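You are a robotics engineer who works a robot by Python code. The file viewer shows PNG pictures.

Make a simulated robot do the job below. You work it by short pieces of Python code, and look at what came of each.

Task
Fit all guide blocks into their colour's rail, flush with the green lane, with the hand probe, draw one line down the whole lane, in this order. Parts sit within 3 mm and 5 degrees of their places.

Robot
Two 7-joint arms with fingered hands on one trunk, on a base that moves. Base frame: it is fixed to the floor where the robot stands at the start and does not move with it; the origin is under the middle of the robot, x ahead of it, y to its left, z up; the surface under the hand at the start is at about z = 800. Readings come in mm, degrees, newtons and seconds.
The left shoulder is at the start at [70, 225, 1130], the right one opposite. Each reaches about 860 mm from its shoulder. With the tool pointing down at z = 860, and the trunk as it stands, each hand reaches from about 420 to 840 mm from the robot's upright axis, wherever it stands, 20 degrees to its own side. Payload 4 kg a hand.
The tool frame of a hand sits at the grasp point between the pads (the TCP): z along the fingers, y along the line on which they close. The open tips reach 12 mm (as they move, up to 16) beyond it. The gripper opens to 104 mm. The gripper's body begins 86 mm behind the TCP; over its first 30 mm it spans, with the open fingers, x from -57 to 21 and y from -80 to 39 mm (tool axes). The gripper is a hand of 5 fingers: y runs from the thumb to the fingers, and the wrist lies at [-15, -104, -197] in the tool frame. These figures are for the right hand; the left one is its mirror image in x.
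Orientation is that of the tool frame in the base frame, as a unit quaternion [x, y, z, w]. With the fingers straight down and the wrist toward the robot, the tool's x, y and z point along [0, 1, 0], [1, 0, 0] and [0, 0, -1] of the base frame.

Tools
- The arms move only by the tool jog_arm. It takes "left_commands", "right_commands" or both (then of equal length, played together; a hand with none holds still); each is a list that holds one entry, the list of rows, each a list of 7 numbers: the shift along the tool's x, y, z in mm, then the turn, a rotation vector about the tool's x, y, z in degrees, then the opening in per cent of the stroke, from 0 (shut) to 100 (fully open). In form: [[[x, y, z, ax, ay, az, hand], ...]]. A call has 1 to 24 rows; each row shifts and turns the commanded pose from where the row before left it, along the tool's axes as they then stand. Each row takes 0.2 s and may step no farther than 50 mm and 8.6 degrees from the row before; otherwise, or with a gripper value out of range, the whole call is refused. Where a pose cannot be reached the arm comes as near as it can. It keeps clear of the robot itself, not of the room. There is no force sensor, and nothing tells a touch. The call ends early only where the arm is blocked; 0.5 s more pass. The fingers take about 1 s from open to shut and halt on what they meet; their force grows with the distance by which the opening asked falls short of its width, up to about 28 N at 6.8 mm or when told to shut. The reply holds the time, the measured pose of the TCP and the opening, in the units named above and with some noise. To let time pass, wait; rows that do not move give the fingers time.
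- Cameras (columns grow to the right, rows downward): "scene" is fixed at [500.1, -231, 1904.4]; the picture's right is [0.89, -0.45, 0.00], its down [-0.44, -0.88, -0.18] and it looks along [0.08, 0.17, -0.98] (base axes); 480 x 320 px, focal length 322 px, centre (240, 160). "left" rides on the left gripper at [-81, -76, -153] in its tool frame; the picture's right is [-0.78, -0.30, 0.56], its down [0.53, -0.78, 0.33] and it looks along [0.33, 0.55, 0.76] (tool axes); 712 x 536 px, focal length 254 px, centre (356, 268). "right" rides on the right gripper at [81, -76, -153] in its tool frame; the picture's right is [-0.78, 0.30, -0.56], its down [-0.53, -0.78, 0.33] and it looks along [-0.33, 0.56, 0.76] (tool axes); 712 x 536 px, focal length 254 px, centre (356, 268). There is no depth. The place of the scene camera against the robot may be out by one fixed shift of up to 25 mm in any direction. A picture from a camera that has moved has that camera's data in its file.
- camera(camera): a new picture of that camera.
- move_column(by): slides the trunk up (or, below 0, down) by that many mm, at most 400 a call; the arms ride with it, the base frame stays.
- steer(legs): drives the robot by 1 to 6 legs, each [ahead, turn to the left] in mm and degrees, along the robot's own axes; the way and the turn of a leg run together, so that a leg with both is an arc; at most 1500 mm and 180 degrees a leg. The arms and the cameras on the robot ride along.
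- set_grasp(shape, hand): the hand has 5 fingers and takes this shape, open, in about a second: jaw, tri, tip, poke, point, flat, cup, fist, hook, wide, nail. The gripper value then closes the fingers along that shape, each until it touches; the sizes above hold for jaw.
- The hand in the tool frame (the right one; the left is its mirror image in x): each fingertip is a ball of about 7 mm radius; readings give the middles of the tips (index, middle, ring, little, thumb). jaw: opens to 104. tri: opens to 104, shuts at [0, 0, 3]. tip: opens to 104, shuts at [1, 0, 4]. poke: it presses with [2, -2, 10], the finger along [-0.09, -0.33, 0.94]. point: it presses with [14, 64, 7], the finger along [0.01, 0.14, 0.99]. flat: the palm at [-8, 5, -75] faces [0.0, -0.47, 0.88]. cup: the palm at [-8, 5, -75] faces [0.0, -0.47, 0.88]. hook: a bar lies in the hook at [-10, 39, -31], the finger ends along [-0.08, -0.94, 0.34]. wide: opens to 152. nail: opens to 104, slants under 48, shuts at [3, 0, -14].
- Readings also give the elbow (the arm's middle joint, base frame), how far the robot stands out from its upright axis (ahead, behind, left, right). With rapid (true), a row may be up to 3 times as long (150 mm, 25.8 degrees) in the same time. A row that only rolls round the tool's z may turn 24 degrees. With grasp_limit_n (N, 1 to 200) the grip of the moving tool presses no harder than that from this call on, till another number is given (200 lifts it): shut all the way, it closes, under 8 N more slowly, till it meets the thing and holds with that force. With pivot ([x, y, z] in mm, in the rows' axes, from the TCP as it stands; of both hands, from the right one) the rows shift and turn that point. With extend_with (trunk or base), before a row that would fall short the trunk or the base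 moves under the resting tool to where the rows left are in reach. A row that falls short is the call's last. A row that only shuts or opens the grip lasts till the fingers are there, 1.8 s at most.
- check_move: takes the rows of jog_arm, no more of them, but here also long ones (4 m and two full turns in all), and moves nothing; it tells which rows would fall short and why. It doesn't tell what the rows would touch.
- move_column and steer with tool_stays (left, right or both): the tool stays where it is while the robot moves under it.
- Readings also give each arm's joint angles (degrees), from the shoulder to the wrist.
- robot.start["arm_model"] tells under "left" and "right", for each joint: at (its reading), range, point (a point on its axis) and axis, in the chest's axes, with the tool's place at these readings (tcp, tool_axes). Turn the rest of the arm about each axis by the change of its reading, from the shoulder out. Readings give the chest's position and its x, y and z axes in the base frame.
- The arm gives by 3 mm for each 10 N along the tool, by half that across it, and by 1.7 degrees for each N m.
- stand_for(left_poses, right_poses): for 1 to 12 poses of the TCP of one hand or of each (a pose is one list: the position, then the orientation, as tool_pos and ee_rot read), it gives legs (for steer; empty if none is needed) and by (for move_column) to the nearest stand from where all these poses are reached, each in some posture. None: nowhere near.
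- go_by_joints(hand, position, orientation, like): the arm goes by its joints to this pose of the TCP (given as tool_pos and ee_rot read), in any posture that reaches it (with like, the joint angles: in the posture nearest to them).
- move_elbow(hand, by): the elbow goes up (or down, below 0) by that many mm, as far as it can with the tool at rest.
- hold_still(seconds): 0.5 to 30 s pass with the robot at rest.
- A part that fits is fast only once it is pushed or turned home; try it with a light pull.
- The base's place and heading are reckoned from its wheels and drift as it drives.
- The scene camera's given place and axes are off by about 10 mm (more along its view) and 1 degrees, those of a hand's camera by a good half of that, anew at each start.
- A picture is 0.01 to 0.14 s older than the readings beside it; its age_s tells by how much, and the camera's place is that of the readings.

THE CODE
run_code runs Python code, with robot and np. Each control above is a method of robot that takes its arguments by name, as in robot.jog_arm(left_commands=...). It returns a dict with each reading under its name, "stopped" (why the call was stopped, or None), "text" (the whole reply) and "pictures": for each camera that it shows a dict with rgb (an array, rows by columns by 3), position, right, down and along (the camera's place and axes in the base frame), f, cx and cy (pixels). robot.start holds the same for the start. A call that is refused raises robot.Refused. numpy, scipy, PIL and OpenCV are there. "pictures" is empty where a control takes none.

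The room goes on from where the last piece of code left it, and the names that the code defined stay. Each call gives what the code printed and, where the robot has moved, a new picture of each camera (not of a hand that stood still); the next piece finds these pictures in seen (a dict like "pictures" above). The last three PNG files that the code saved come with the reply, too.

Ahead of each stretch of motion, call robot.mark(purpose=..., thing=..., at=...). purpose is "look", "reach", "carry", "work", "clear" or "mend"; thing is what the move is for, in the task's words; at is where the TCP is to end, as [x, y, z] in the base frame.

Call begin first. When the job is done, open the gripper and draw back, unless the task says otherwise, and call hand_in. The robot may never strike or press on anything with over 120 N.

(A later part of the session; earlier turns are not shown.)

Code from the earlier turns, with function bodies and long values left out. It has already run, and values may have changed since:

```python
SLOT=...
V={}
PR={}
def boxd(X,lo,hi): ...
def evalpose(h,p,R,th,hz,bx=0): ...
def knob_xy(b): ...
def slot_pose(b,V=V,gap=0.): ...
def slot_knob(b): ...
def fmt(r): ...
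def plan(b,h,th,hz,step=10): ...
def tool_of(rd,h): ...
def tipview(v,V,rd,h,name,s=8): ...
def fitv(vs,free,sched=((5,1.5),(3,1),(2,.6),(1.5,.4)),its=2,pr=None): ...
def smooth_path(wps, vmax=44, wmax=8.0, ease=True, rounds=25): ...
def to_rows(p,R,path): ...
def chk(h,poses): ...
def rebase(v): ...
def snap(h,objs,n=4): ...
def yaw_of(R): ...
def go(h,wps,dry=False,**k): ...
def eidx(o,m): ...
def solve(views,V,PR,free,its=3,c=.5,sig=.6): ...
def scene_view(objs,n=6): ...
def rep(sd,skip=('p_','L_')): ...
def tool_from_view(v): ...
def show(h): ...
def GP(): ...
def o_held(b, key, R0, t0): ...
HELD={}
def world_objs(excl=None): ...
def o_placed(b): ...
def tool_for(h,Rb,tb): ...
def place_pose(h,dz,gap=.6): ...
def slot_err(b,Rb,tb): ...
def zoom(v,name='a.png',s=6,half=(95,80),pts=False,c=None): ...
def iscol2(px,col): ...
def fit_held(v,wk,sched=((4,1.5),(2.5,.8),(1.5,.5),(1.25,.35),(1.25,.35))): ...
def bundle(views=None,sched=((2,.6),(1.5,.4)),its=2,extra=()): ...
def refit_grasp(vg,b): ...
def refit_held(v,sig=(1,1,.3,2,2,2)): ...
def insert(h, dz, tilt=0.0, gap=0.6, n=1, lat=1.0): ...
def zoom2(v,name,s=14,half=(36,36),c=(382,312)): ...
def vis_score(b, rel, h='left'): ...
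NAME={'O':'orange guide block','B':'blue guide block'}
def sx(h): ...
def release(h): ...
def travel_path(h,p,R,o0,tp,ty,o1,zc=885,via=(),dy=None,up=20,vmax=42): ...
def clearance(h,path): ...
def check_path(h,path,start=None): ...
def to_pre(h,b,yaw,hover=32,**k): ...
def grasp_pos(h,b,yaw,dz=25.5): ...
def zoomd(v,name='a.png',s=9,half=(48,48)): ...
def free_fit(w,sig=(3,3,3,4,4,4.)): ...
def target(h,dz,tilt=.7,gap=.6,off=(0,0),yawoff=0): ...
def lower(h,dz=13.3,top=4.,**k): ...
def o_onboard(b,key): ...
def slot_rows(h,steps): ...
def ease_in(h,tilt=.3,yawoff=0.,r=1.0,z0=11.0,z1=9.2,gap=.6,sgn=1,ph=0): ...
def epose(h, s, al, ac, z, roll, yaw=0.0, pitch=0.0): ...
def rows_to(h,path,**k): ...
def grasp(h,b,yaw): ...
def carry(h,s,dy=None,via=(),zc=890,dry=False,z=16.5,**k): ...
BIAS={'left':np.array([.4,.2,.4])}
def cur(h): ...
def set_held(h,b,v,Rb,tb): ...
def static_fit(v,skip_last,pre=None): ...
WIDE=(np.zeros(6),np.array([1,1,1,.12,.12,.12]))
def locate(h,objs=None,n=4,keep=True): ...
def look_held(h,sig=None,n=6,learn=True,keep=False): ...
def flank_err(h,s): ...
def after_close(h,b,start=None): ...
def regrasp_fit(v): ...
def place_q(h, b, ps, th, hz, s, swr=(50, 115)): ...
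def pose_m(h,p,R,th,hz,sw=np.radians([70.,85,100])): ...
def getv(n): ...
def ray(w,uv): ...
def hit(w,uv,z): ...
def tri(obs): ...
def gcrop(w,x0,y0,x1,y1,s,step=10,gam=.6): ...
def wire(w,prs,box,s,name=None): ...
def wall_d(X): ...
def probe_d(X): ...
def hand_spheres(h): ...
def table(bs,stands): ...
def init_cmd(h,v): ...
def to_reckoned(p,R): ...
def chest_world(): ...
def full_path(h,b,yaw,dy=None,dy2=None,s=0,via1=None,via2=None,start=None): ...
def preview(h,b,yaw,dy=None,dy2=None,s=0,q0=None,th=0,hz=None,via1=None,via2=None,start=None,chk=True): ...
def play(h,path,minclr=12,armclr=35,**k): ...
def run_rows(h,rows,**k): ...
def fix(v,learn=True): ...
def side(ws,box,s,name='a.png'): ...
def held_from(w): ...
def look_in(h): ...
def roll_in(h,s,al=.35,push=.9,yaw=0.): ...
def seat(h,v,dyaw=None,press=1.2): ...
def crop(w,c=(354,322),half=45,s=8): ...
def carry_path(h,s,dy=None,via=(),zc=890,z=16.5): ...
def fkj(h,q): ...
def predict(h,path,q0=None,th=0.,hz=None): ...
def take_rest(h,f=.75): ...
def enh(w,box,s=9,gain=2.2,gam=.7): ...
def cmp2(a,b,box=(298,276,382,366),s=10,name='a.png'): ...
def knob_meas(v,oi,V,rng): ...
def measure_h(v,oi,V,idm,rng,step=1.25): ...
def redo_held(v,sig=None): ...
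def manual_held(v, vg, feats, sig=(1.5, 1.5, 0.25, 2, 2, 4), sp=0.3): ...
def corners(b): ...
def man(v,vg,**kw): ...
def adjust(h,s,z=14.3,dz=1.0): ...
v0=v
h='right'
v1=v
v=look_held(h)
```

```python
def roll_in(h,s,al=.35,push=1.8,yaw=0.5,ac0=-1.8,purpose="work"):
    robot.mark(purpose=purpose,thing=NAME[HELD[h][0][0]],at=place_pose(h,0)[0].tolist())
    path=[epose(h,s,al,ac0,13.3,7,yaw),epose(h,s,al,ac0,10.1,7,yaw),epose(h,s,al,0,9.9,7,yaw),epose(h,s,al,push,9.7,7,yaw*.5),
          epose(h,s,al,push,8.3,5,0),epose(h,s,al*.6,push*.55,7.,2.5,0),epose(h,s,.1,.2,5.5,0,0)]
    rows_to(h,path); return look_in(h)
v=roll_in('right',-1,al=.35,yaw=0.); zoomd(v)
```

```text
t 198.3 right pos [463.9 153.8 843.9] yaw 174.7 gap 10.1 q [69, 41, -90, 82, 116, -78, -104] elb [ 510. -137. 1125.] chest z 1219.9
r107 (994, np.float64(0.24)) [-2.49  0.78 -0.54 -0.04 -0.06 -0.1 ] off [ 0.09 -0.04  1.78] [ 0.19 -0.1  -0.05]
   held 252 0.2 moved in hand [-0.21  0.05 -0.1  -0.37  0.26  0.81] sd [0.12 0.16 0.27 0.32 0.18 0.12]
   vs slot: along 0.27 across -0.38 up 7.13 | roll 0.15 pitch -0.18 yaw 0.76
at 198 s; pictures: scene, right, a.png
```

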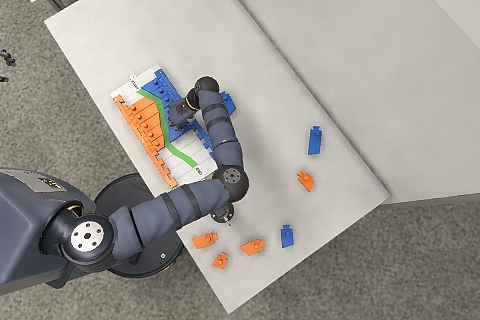

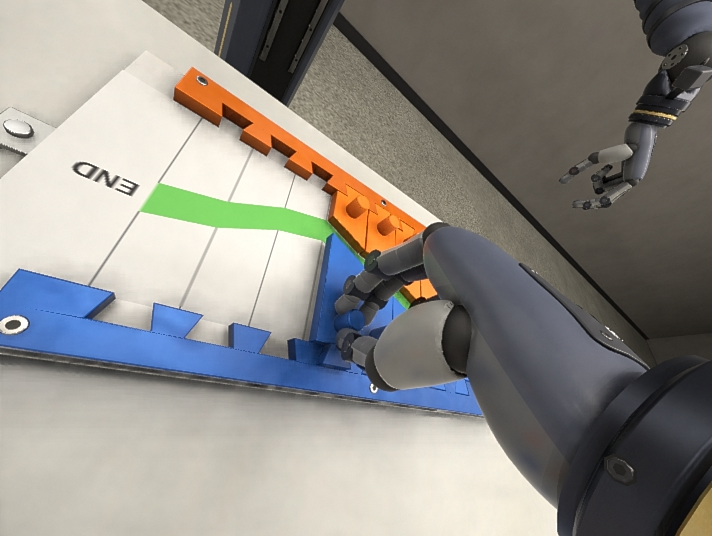

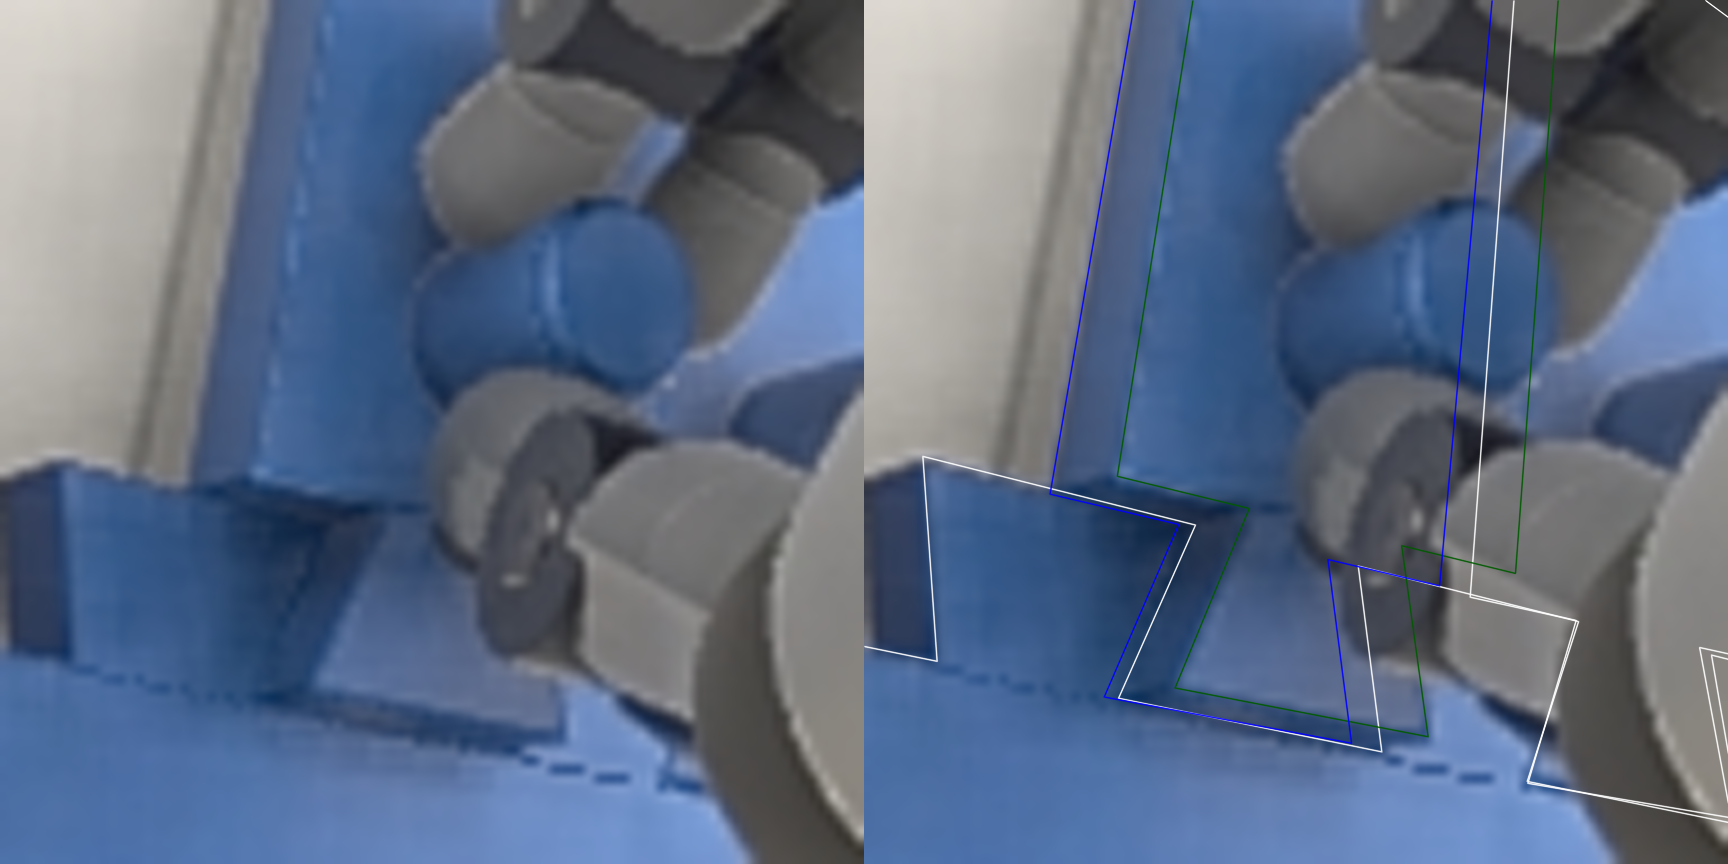

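```python
v=seat('right',v); zoomd(v); BB6=BIAS['right'].copy()
for yaw in (0,10,20,30,40):
    F,_=preview('right','B4',yaw,s=-1,dy=yaw-174.)
```

```text
t 199.1 right pos [463.5 156.2 835.8] yaw 174.2 gap 10.0 q [68, 40, -90, 81, 115, -78, -104] elb [ 508. -140. 1121.] chest z 1219.9
r108 (1022, np.float64(0.24)) [-2.41 -1.33 -0.14  0.   -0.21 -0.15] off [-0.19  0.07  1.78] [ 0.28 -0.05  0.02]
   held 218 0.15 moved in hand [ 1.08  0.53  0.09  0.2   0.94 -0.87] sd [0.24 0.18 0.34 0.29 0.18 0.12]
   vs slot: along -0.27 across -0.73 up -0.86 | roll -0.28 pitch -1.12 yaw -0.56
B4 pick 0 place -48 rel 124 rows 25 16 hand clr (142, 27) (170, 27) arm clr 121.0 135.0  every row is in reach
     q pick [ 71.  56. -98.  49.  66. -37.  52.] place [  77.   27. -108.  103.   67. -113.  166.] elbow [ 508.  -51. 1148.] min margin [91. 50. 39. 32. 45.  2.  4.]
B4 pick 10 place -38 rel 134 rows 24 16 hand clr (144, 27) (172, 27) arm clr 121.0 123.0  every row is in reach
     q pick [  71.   57. -100.   48.   78.  -31.   34.] place [  76.   29. -107.  107.   59. -113.  157.] elbow [ 510.  -64. 1141.] min margin [89. 52. 40. 28. 45.  2. 12.]
B4 pick 20 place -28 rel 144 rows 23 16 hand clr (148, 26) (167, 26) arm clr 121.0 120.0  every row is in reach
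     q pick [ 70.  57. -98.  44.  95. -28.   9.] place [  74.   31. -105.  111.   52. -112.  148.] elbow [ 511.  -79. 1134.] min margin [87. 54. 42. 25. 44.  3. 21.]
B4 pick 30 place -18 rel 154 rows 22 16 hand clr (152, 27) (157, 27) arm clr 121.0 110.0  every row is in reach
     q pick [ 68.  56. -93.  38. 111. -31. -18.] place [  72.   34. -104.  115.   45. -110.  139.] elbow [ 512.  -96. 1130.] min margin [85. 57. 40. 21. 43.  5. 30.]
B4 pick 40 place -8 rel 164 rows 21 16 hand clr (156, 23) (147, 24) arm clr 120.0 104.0  every row is in reach
     q pick [ 65.  52. -86.  29. 123. -38. -43.] place [  72.   37. -105.  118.   40. -106.  130.] elbow [ 514. -112. 1131.] min margin [85. 60. 40. 19. 41.  9. 39.]
at 199 s; pictures: scene, right, a.png
```

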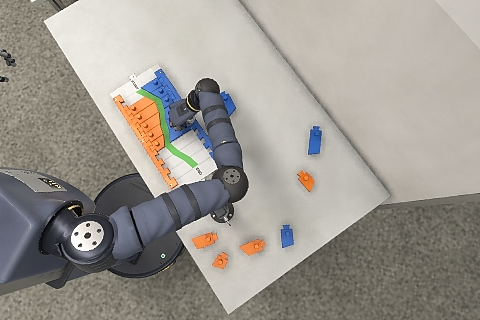

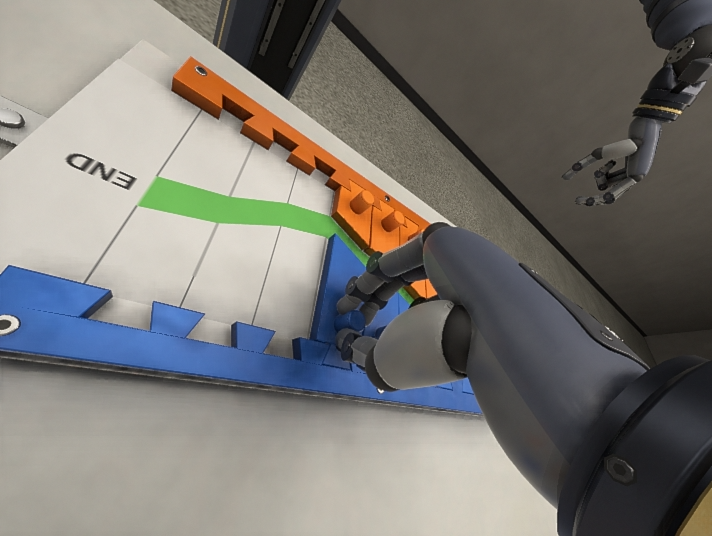

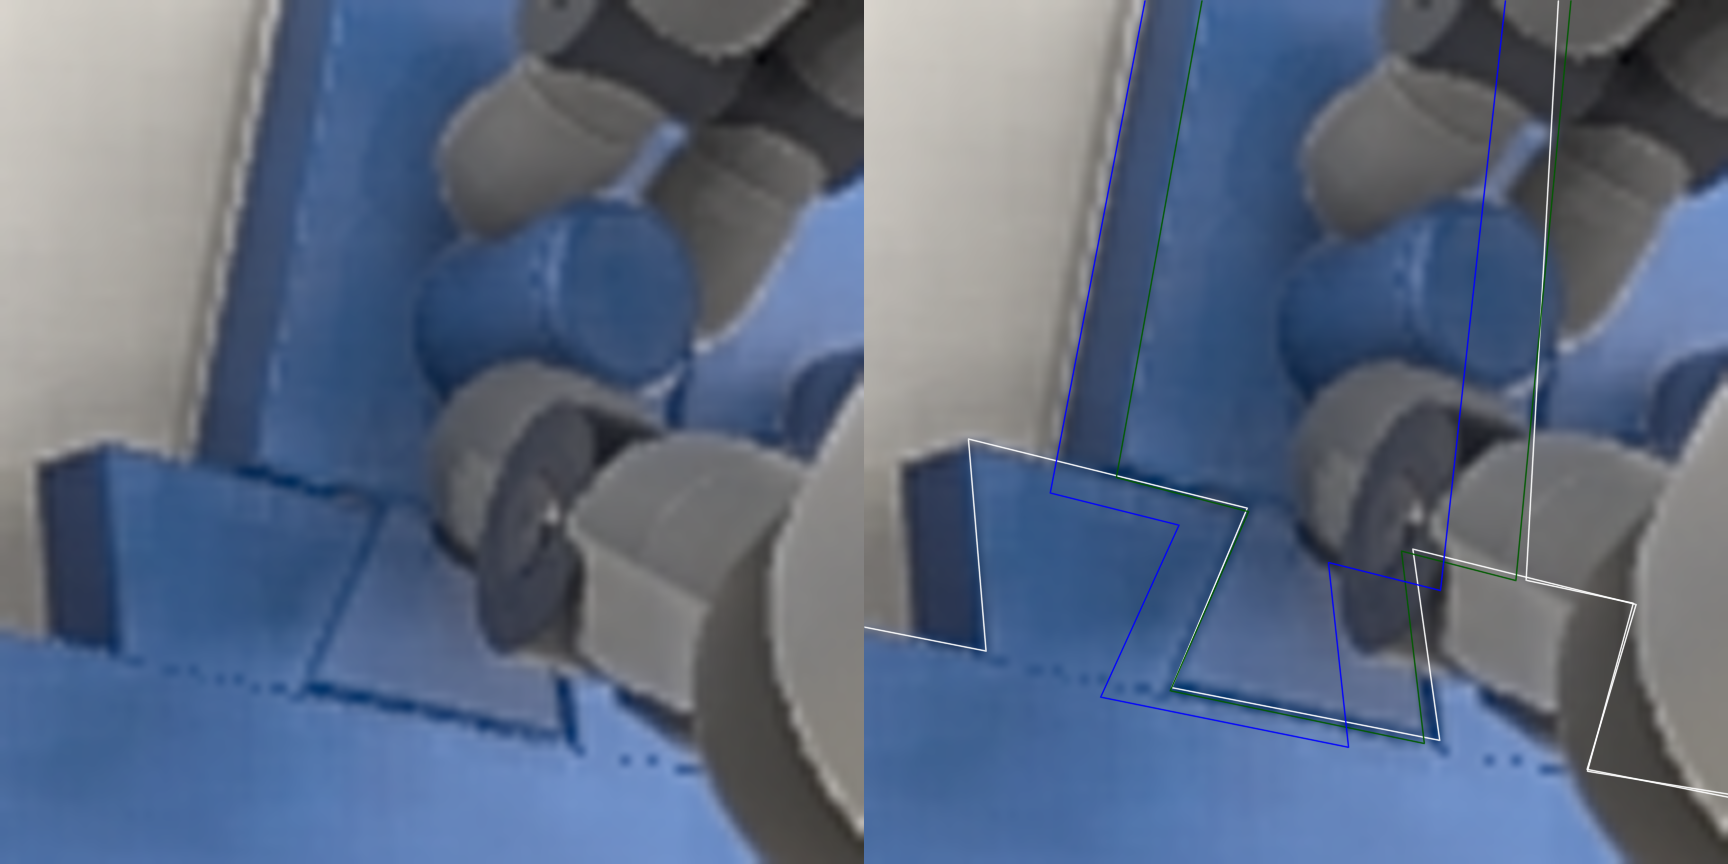

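```python
BIAS['right']=np.array([0,0,-.3])
v=to_pre('right','B4',30,dy=30-(yaw_of(cur('right')[1])%360)); zoom(v,'a.png',4,(140,110),True)
```

```text
22 rows, clearance probe/wall (152, 27) arm 114 forecast q [ 72.  59. -95.  44. 107. -33. -13.]
t 205.5 right pos [863.7 -80.6 858.6] yaw 29.3 gap 34.1 q [72, 59, -94, 43, 107, -33, -13] elb [ 504. -238. 1164.] chest z 1221.8
r109 (219, np.float64(0.1)) [ 0.08 -0.86  0.61  0.    0.02 -0.01] off [1.63 0.26 0.49] [ 0.17  0.14 -0.15]
block moved [-0.    0.01  0.01] {}
at 205 s; pictures: scene, right, a.png
```

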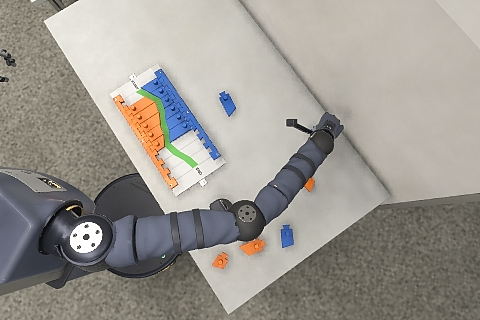

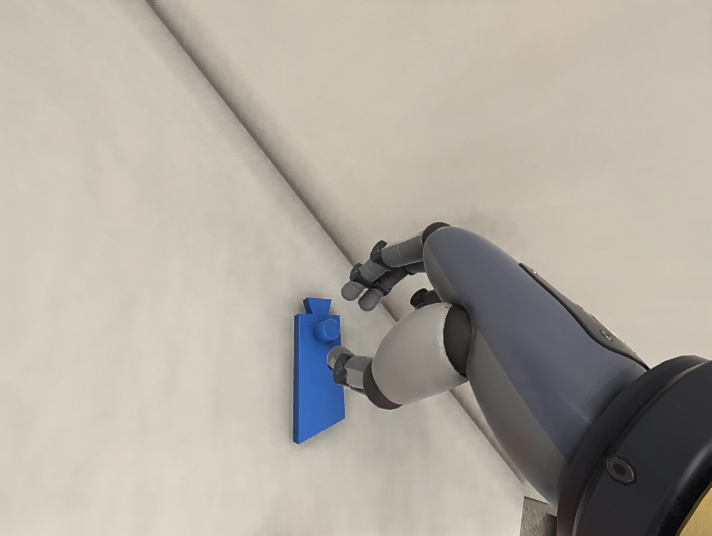

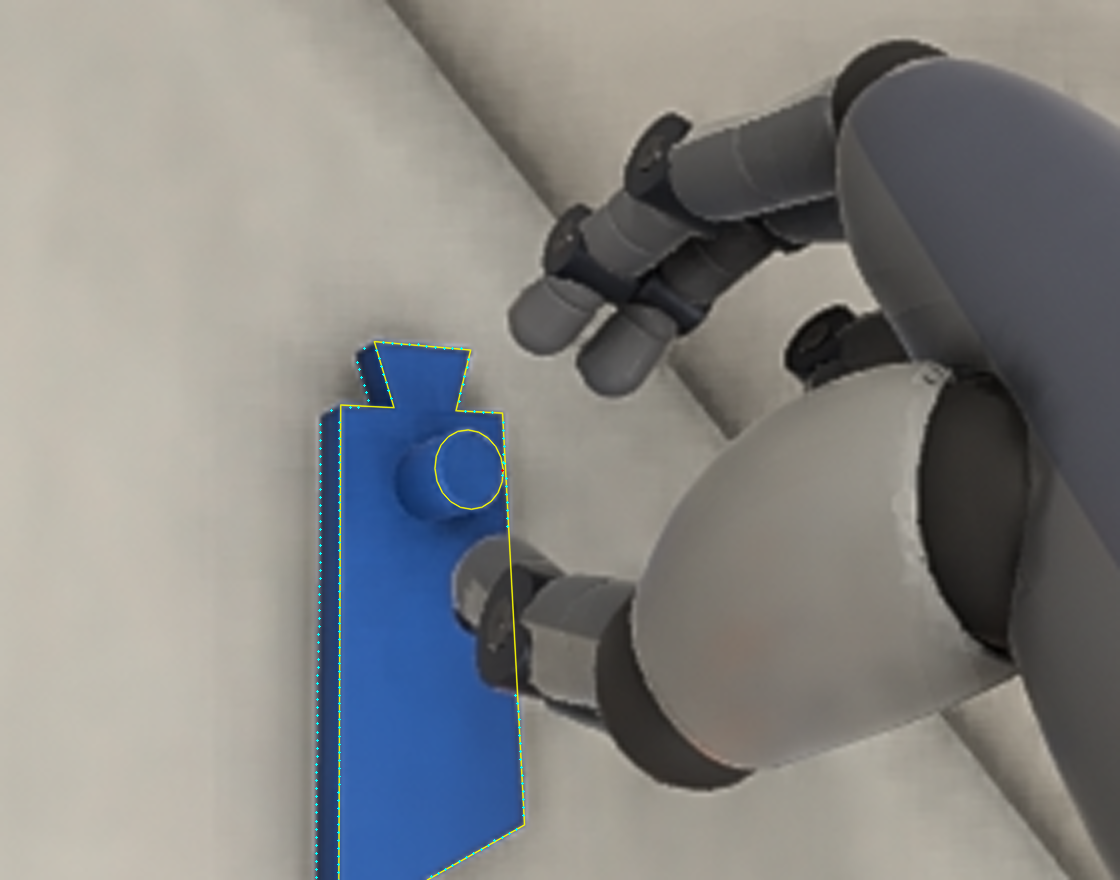

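```python
take_rest('right',.4)
vg=grasp('right','B4',30); zoom(vg,'a.png',7,(80,80),True)
```

```text
rest [0.75 0.12 0.22] bias [1.18 0.19 0.05]
t 208.4 right pos [861.3 -80.6 827.1] yaw 29.5 gap 10.0 q [67, 56, -91, 39, 110, -31, -18] elb [ 504. -226. 1143.] chest z 1221.8
   tips [8.7, 10.8, 3.4] [-9.1, 9.3, 3.1] [0.2, -11.1, 2.3]
   fit 393 0.21 knob in tool [0.91 0.24 4.68] sd z 0.18
r111 (0, 0) [ 0.27 -0.17  0.28 -0.05 -0.06 -0.  ] off [-0.6   0.85  0.65] [ 0.14 -0.09  0.01] shifted by [-2.47  1.54  4.23]
at 208 s; pictures: scene, right, a.png
```

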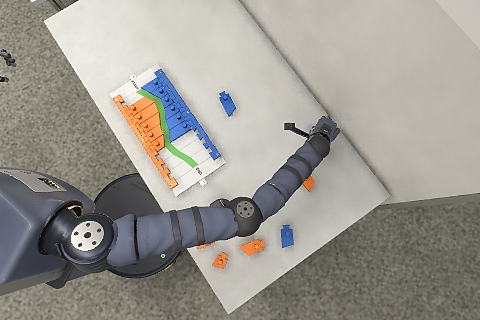

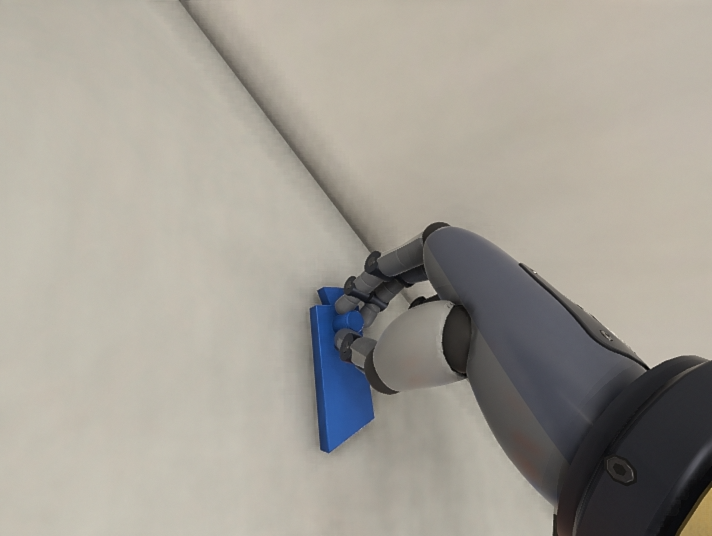

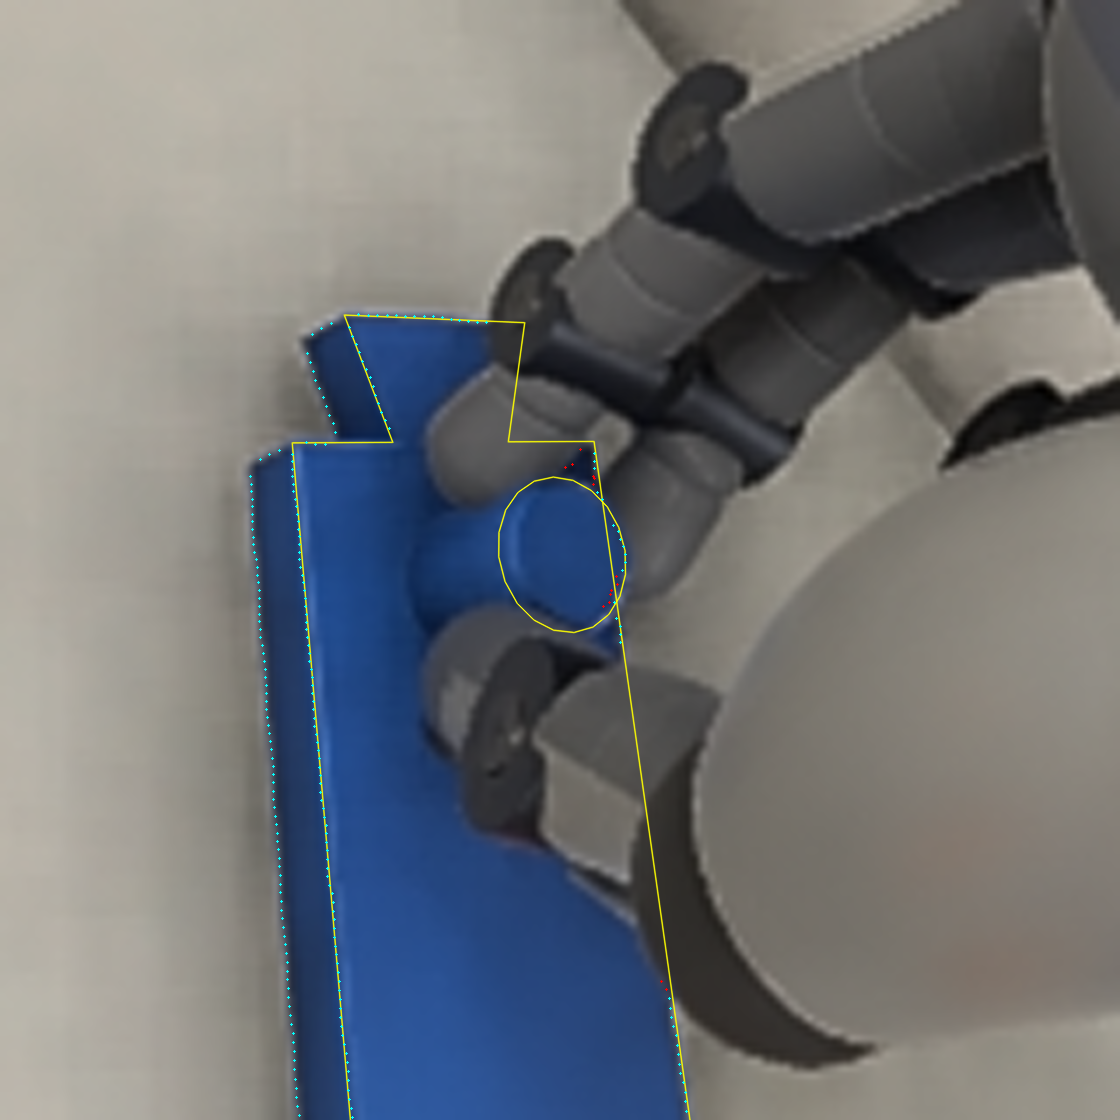

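```python
BIAS['right']=np.array([.8,.1,0.])
v=carry('right',-1,z=18.5); cmp2(vg,v,box=(296,276,392,460),s=6)
```

```text
15 rows, clearance probe/wall (165, 27) arm 133 forecast q [  74.   33. -105.  114.   49. -111.  144.]
t 212.6 right pos [464.1 116.7 857.7] yaw -22.1 gap 8.3 q [80, 31, -111, 114, 54, -108, 147] elb [ 514.  -79. 1159.] chest z 1220.1
r112 (989, np.float64(0.42)) [ 0.24 -1.64 -1.27  0.01  0.02 -0.07] off [ 0.61 -1.18  0.06] [-0.17  0.09  0.07]
   held 359 0.26 moved in hand [-0.95  0.51 -0.4   2.48 -0.17  2.39] sd [0.14 0.13 0.18 0.21 0.27 0.19]
   vs slot: along 0.56 across 0.37 up 19.37 | roll 4.72 pitch 0.56 yaw 2.43
   low flank: along 0.97 toward low side -0.11 height 18.63
at 213 s; pictures: scene, right, a.png
```

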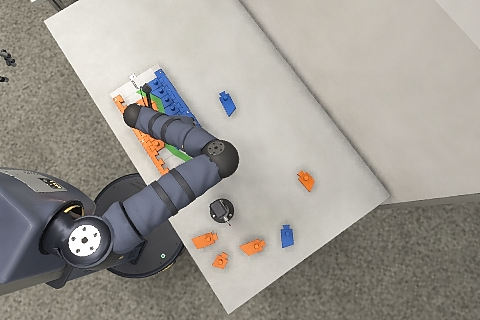

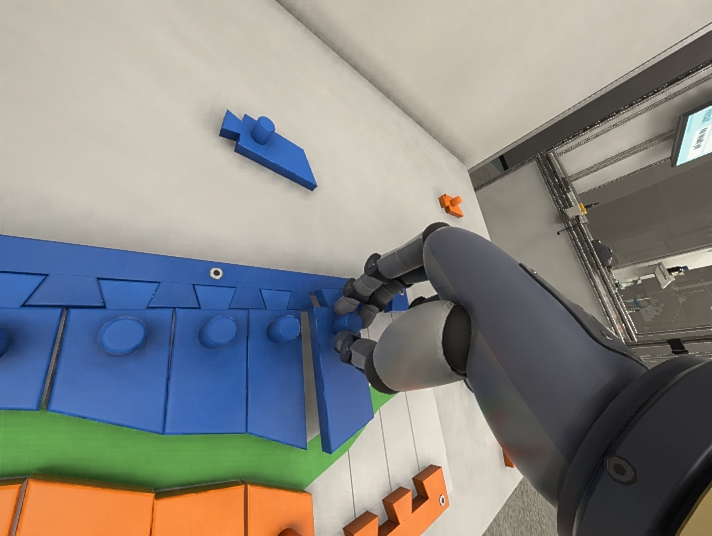

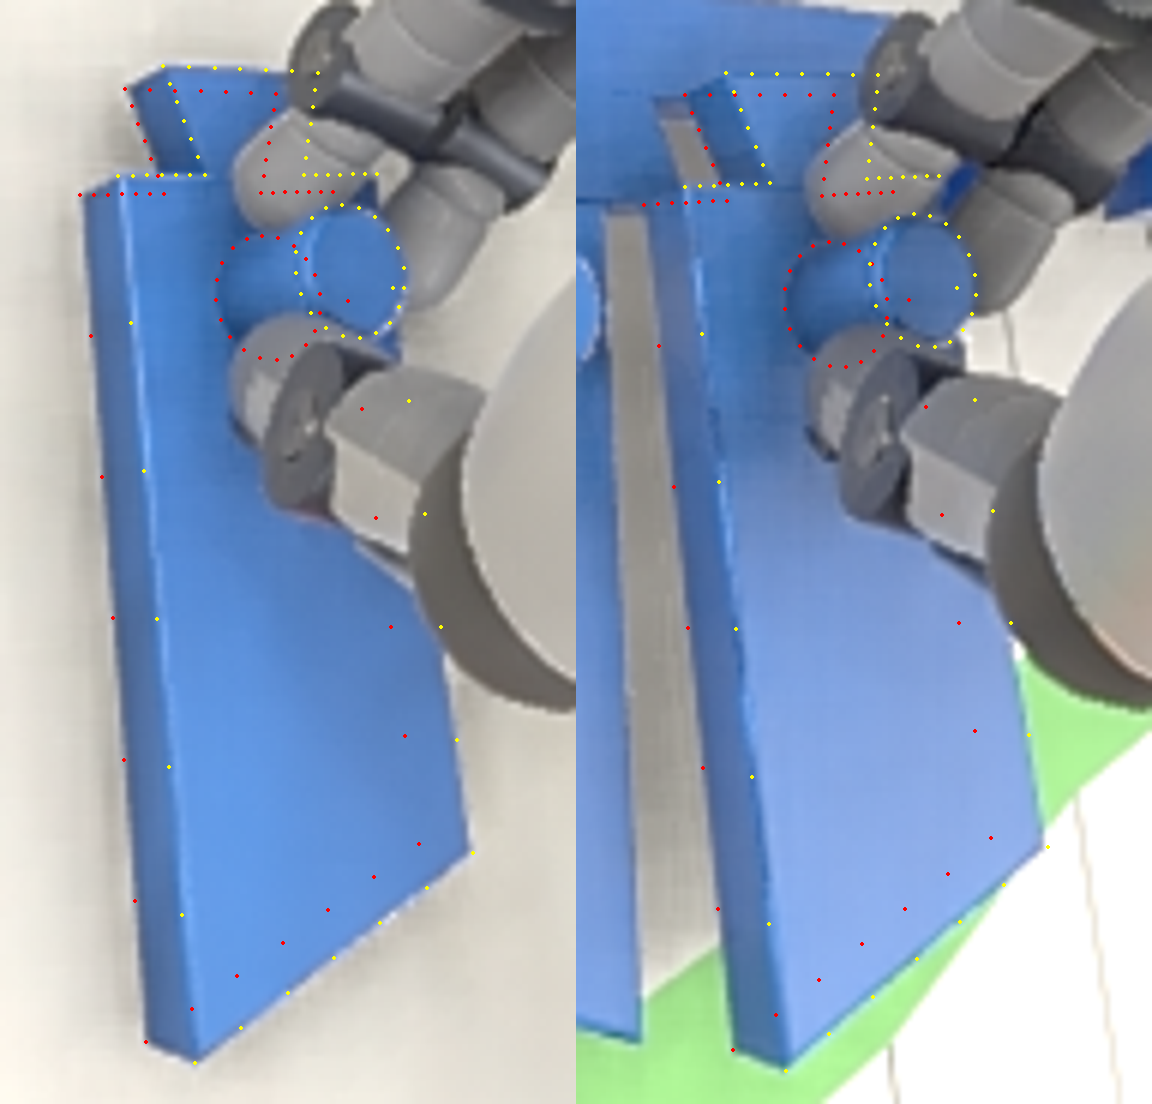

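```python
take_rest('right',.3)
v=roll_in('right',-1,al=.35,yaw=1.0); zoomd(v)
```

```text
rest [ 0.25 -0.47  0.02] bias [ 1.24 -0.75  0.04]
t 214.5 right pos [464.9 116.1 843.7] yaw -24.6 gap 8.0 q [80, 33, -114, 114, 53, -102, 151] elb [ 517.  -90. 1164.] chest z 1219.6
r113 (1091, np.float64(0.38)) [ 0.23 -1.18 -0.16 -0.02  0.1  -0.16] off [-0.48  0.37  0.94] [-0.02  0.32 -0.09]
   held 243 0.27 moved in hand [ 0.44 -0.22 -0.71  0.38 -0.63 -1.15] sd [0.13 0.16 0.25 0.2  0.29 0.18]
   vs slot: along 0.02 across -0.14 up 5.83 | roll -0.32 pitch 0.35 yaw -1.24
at 215 s; pictures: scene, right, a.png
```

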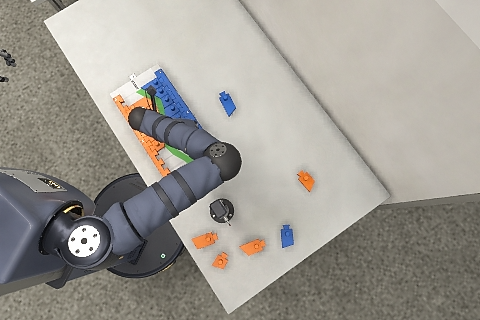

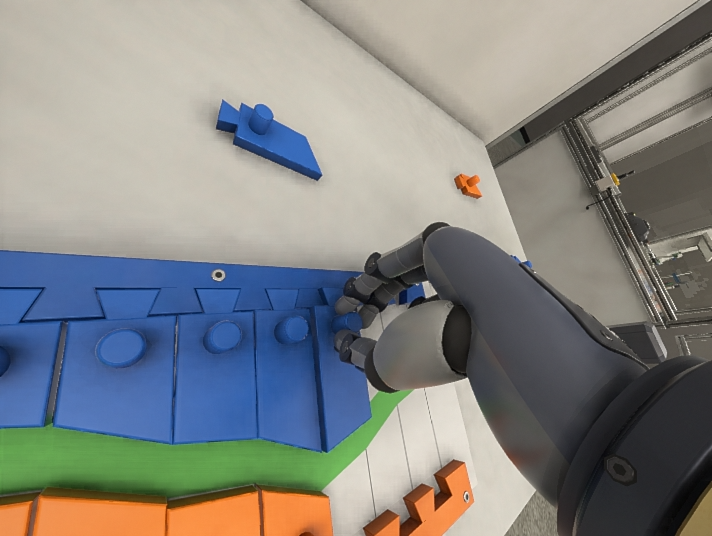

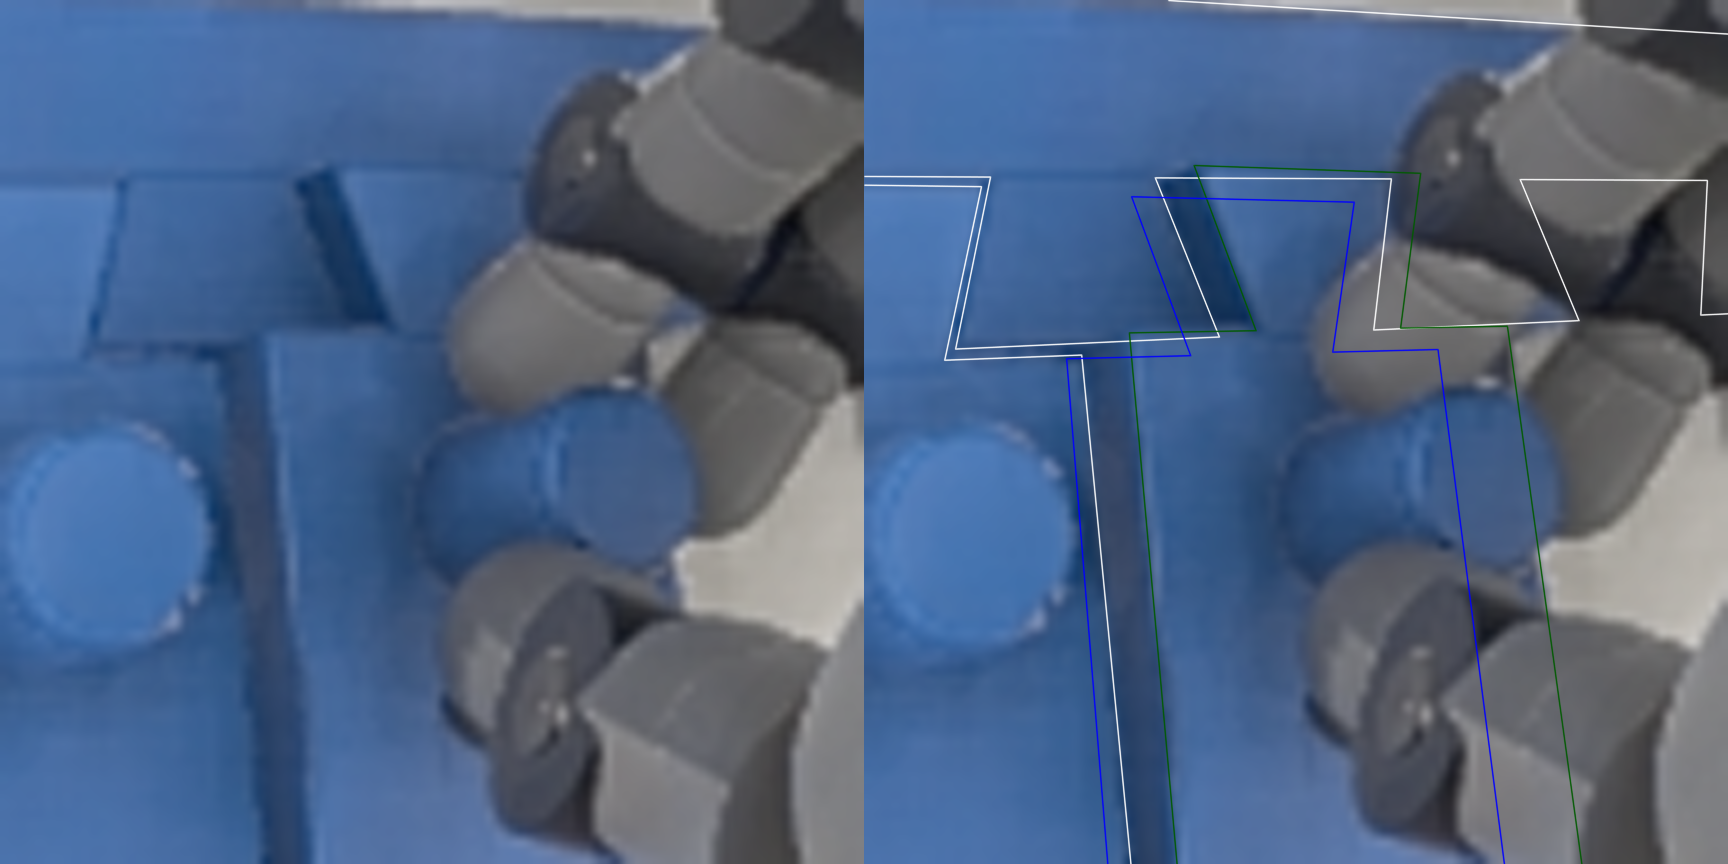

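```python
v=seat('right',v); zoomd(v); BB=BIAS['right'].copy()
for yaw in (40,50,60,70,80):
    F,_=preview('right','B3',yaw,s=-1)
```

```text
t 215.6 right pos [466.1 116.  839.6] yaw -24.2 gap 8.2 q [80, 33, -114, 114, 52, -101, 151] elb [ 515.  -87. 1160.] chest z 1219.7
r114 (1046, np.float64(0.44)) [ 0.11 -1.44 -2.59 -0.05 -0.08 -0.02] off [ 0.75 -0.    1.01] [-0.05  0.1  -0.3 ]
   held 146 0.22 moved in hand [-0.36  0.03 -0.69 -0.97  1.2   1.14] sd [0.1  0.25 0.3  0.22 0.26 0.21]
   vs slot: along -0.40 across 0.20 up -1.64 | roll 0.53 pitch -0.75 yaw 0.39
B3 pick 40 place -42 rel 130 rows 12 15 hand clr (193, 213) (153, 213) arm clr 155.0 135.0  every row is in reach
     q pick [  87.   43. -121.   89.   43.  -38.   78.] place [  79.   34. -112.  112.   63. -110.  163.] elbow [ 518.  -89. 1159.] min margin [ 76.  56.  25.  25. 101.   5.   7.]
B3 pick 50 place -32 rel 140 rows 13 15 hand clr (193, 209) (151, 209) arm clr 158.0 132.0  every row is in reach
     q pick [  89.   44. -124.   88.   48.  -29.   65.] place [  80.   35. -114.  115.   57. -108.  156.] elbow [ 520.  -97. 1164.] min margin [ 74.  56.  22.  22. 107.   7.  14.]
B3 pick 60 place -22 rel 150 rows 14 15 hand clr (194, 207) (152, 207) arm clr 160.0 128.0  every row is in reach
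     q pick [  92.   43. -130.   85.   61.  -19.   48.] place [  81.   37. -116.  119.   51. -105.  148.] elbow [ 522. -108. 1169.] min margin [71. 56. 15. 19. 98. 10. 21.]
B3 pick 70 place -12 rel 160 rows 15 15 hand clr (194, 206) (155, 206) arm clr 160.0 128.0  every row is in reach
     q pick [  95.   41. -137.   82.   94.  -11.   12.] place [  84.   38. -120.  122.   47. -100.  142.] elbow [ 525. -116. 1182.] min margin [65. 56.  6. 16. 69. 12. 22.]
B3 pick 80 place -2 rel 170 rows 17 15 hand clr (193, 206) (159, 206) arm clr 159.0 118.0  every row is in reach
     q pick [  87.   45. -123.   77.  114.  -20.  -25.] place [  84.   42. -120.  125.   40.  -96.  133.] elbow [ 525. -136. 1182.] min margin [63. 56.  6. 14. 50. 12. 22.]
at 216 s; pictures: scene, right, a.png
```

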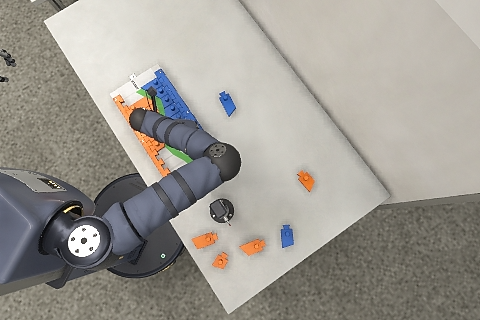

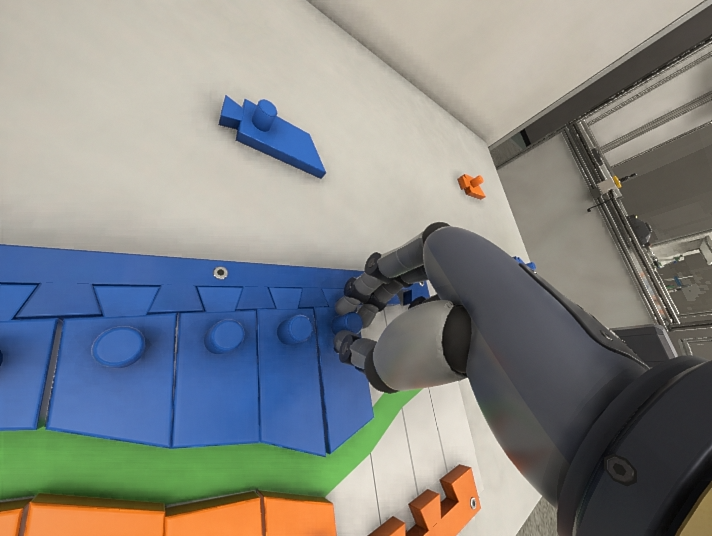

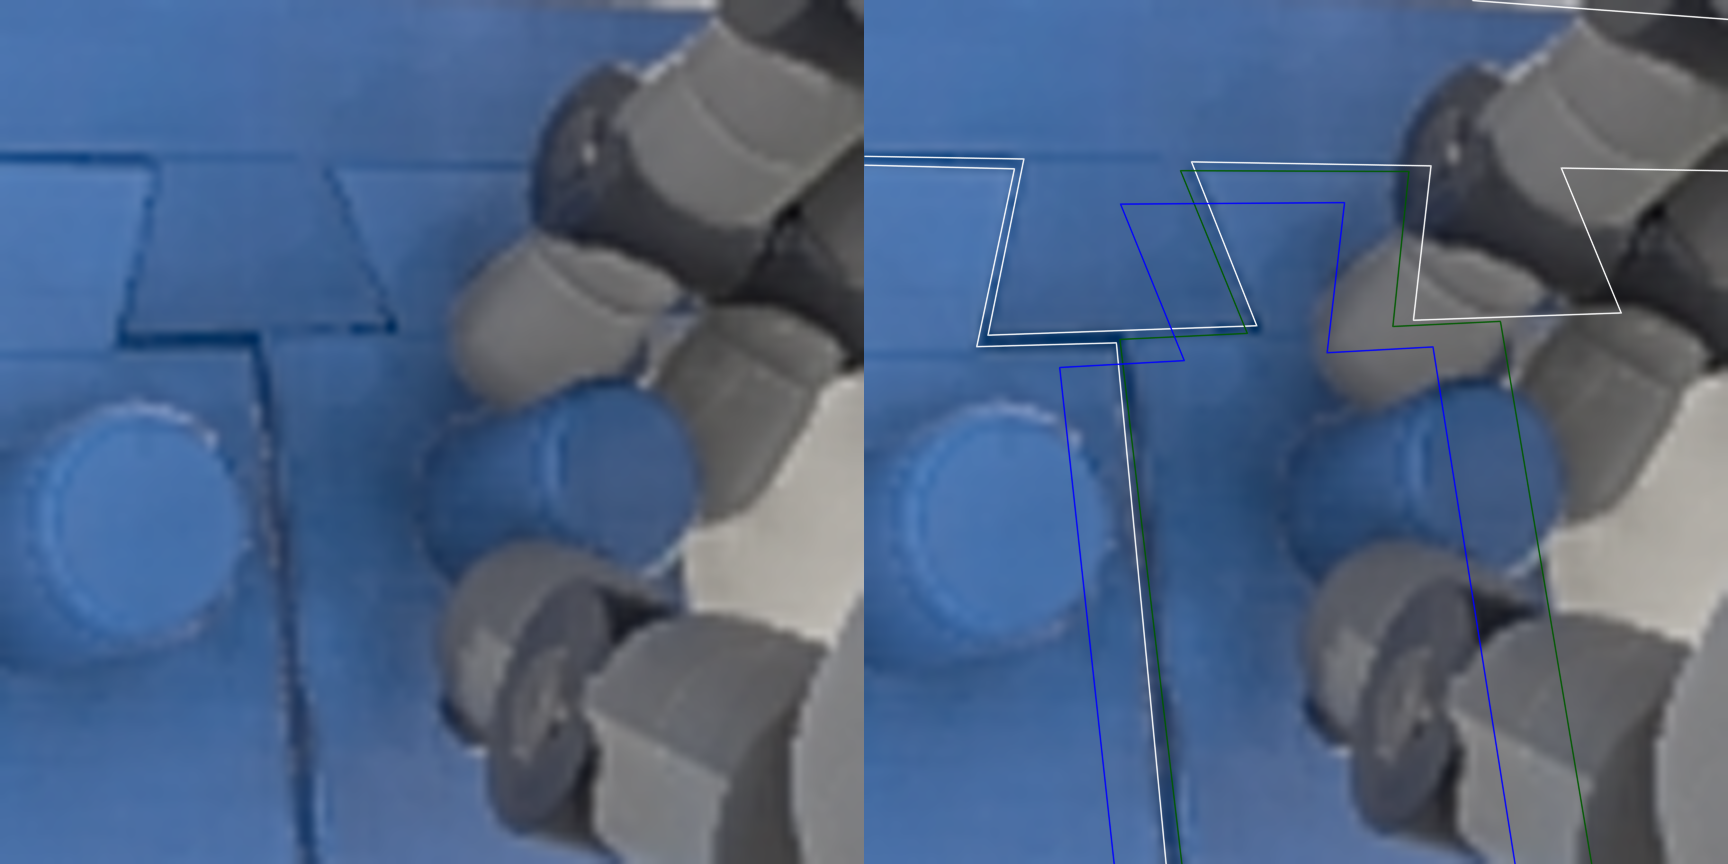

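```python
v=to_pre('right','B3',55); zoom(v,'a.png',4,(140,110),True)
```

```text
13 rows, clearance probe/wall (194, 208) arm 153 forecast q [  95.   45. -128.   90.   58.  -26.   55.]
t 220.1 right pos [633.9 183.8 857.8] yaw 54.5 gap 33.1 q [93, 46, -125, 90, 57, -27, 54] elb [ 522. -163. 1224.] chest z 1220.1
r115 (554, np.float64(0.26)) [ 1.46  0.66 -2.29  0.24  0.27 -0.09] off [ 0.22  0.21 -3.2 ] [ 0.35  0.04 -0.03]
block moved [ 0.29  0.77 -0.15] {}
at 220 s; pictures: scene, right, a.png
```

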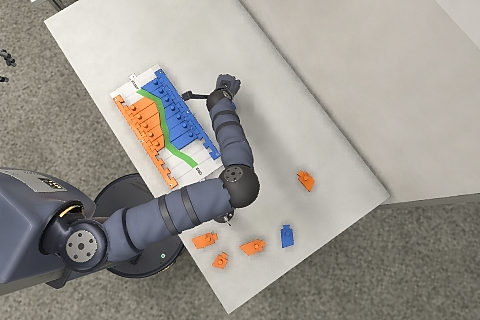

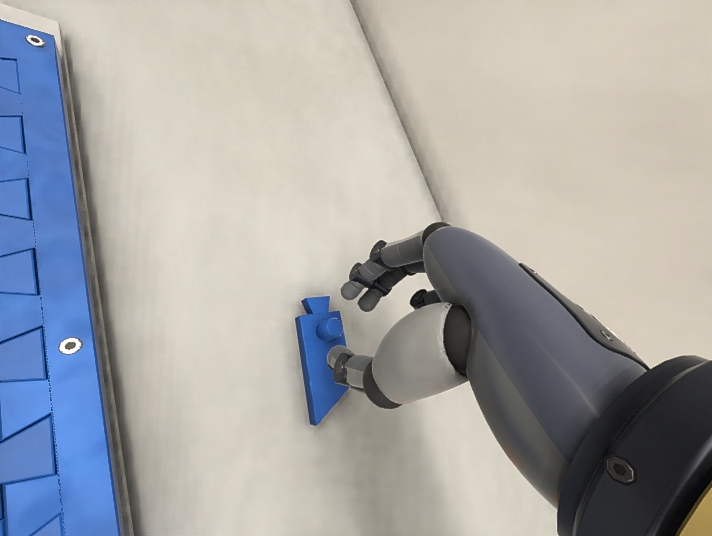

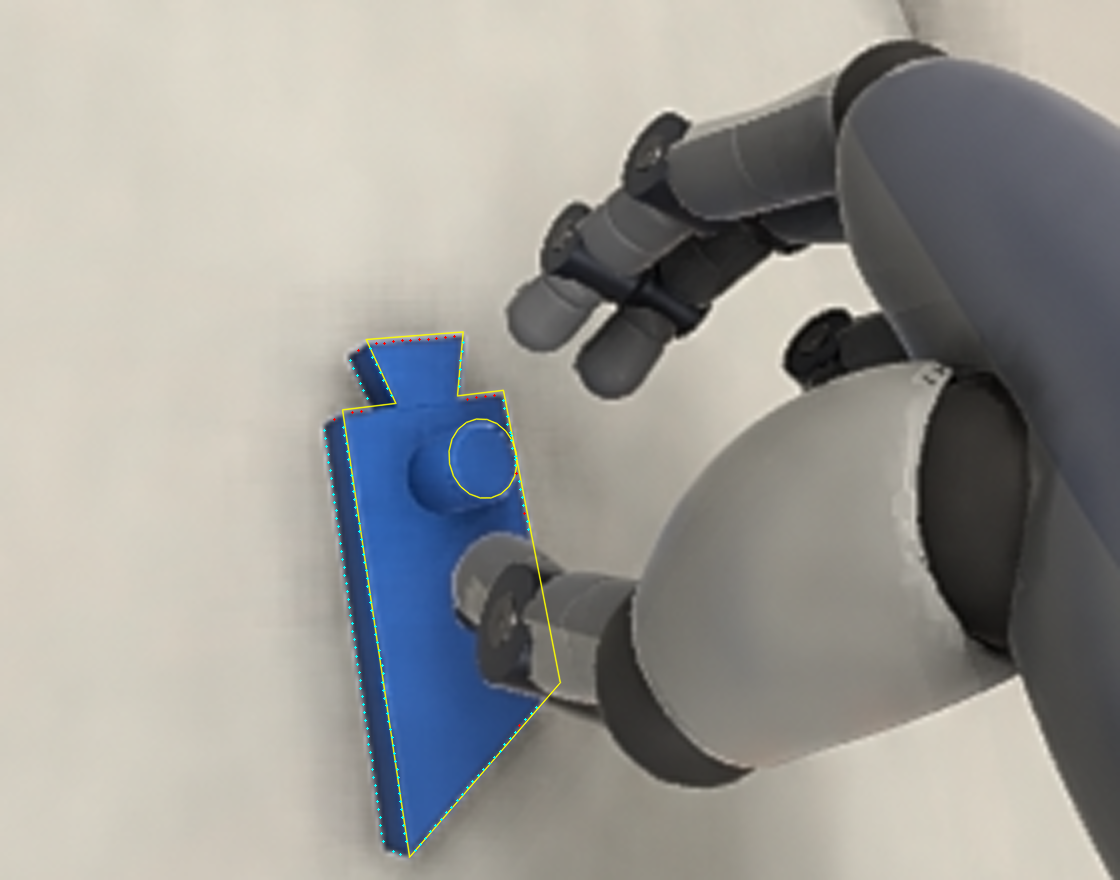

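```python
print({b:V['L_'+b].round(1).tolist() for b in SLOT}); print(PR.get('L_B3'),PR.get('v_'+v.name),WIDE)
print([(o.name,len(v.meas[i]['I'])) for i,o in enumerate(v.objs) if i in v.meas])
objs0=v.objs; v.objs=[o for o in objs0 if o.name=='B3']; v.meas={}
pr={**PR,'p_B3':(V['p_B3'].copy(),np.array([1,1,1.])),'v_'+v.name:(np.zeros(6),np.array([2,2,2,.1,.1,.1]))}
print(fitv([v],['v_'+v.name,'p_B3'],((3,1),(2,.6),(1.5,.4)),pr=pr)); print(V['v_'+v.name],V['p_B3'],tool_from_view(v)[0],cur('right')[0],BIAS['right'])
zoom(v,'a.png',6,(70,110),True,c=(330,350))
```

```text
{'B9': [51.7, 71.0], 'B7': [31.6, 51.0], 'B2': [41.3, 31.6], 'B5': [61.2, 41.7], 'B1': [71.5, 61.5], 'B6': [91.0, 71.6], 'B4': [81.5, 91.3], 'B3': [61.7, 81.2], 'B8': [51.5, 61.2], 'O7': [51.9, 71.2], 'O5': [71.4, 90.9], 'O3': [90.8, 81.1], 'O1': [81.2, 61.5], 'O4': [61.0, 51.4], 'O2': [51.1, 31.7], 'O9': [31.5, 41.3], 'O6': [41.4, 60.9], 'O8': [61.6, 71.2]}
(array([61.65, 81.15]), array([0.3, 0.3])) (array([0., 0., 0., 0., 0., 0.]), array([0.5, 0.5, 0.5, 0.1, 0.1, 0.1])) (array([0., 0., 0., 0., 0., 0.]), array([1.  , 1.  , 1.  , 0.12, 0.12, 0.12]))
[('B3', 188), ('railB', 349)]
({'v_r115': array([0.91, 0.9 , 0.33, 0.1 , 0.1 , 0.1 ]), 'p_B3': array([0.9 , 0.89, 0.15])}, 189, np.float64(0.152))
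[ 0.13  1.08 -0.01 -0.    0.01 -0.  ] [635.75 206.72 -90.03] [634.14 190.33 857.87] [635.38 189.83 857.37] [ 1.37 -0.63 -1.37]
at 220 s; pictures: a.png
```

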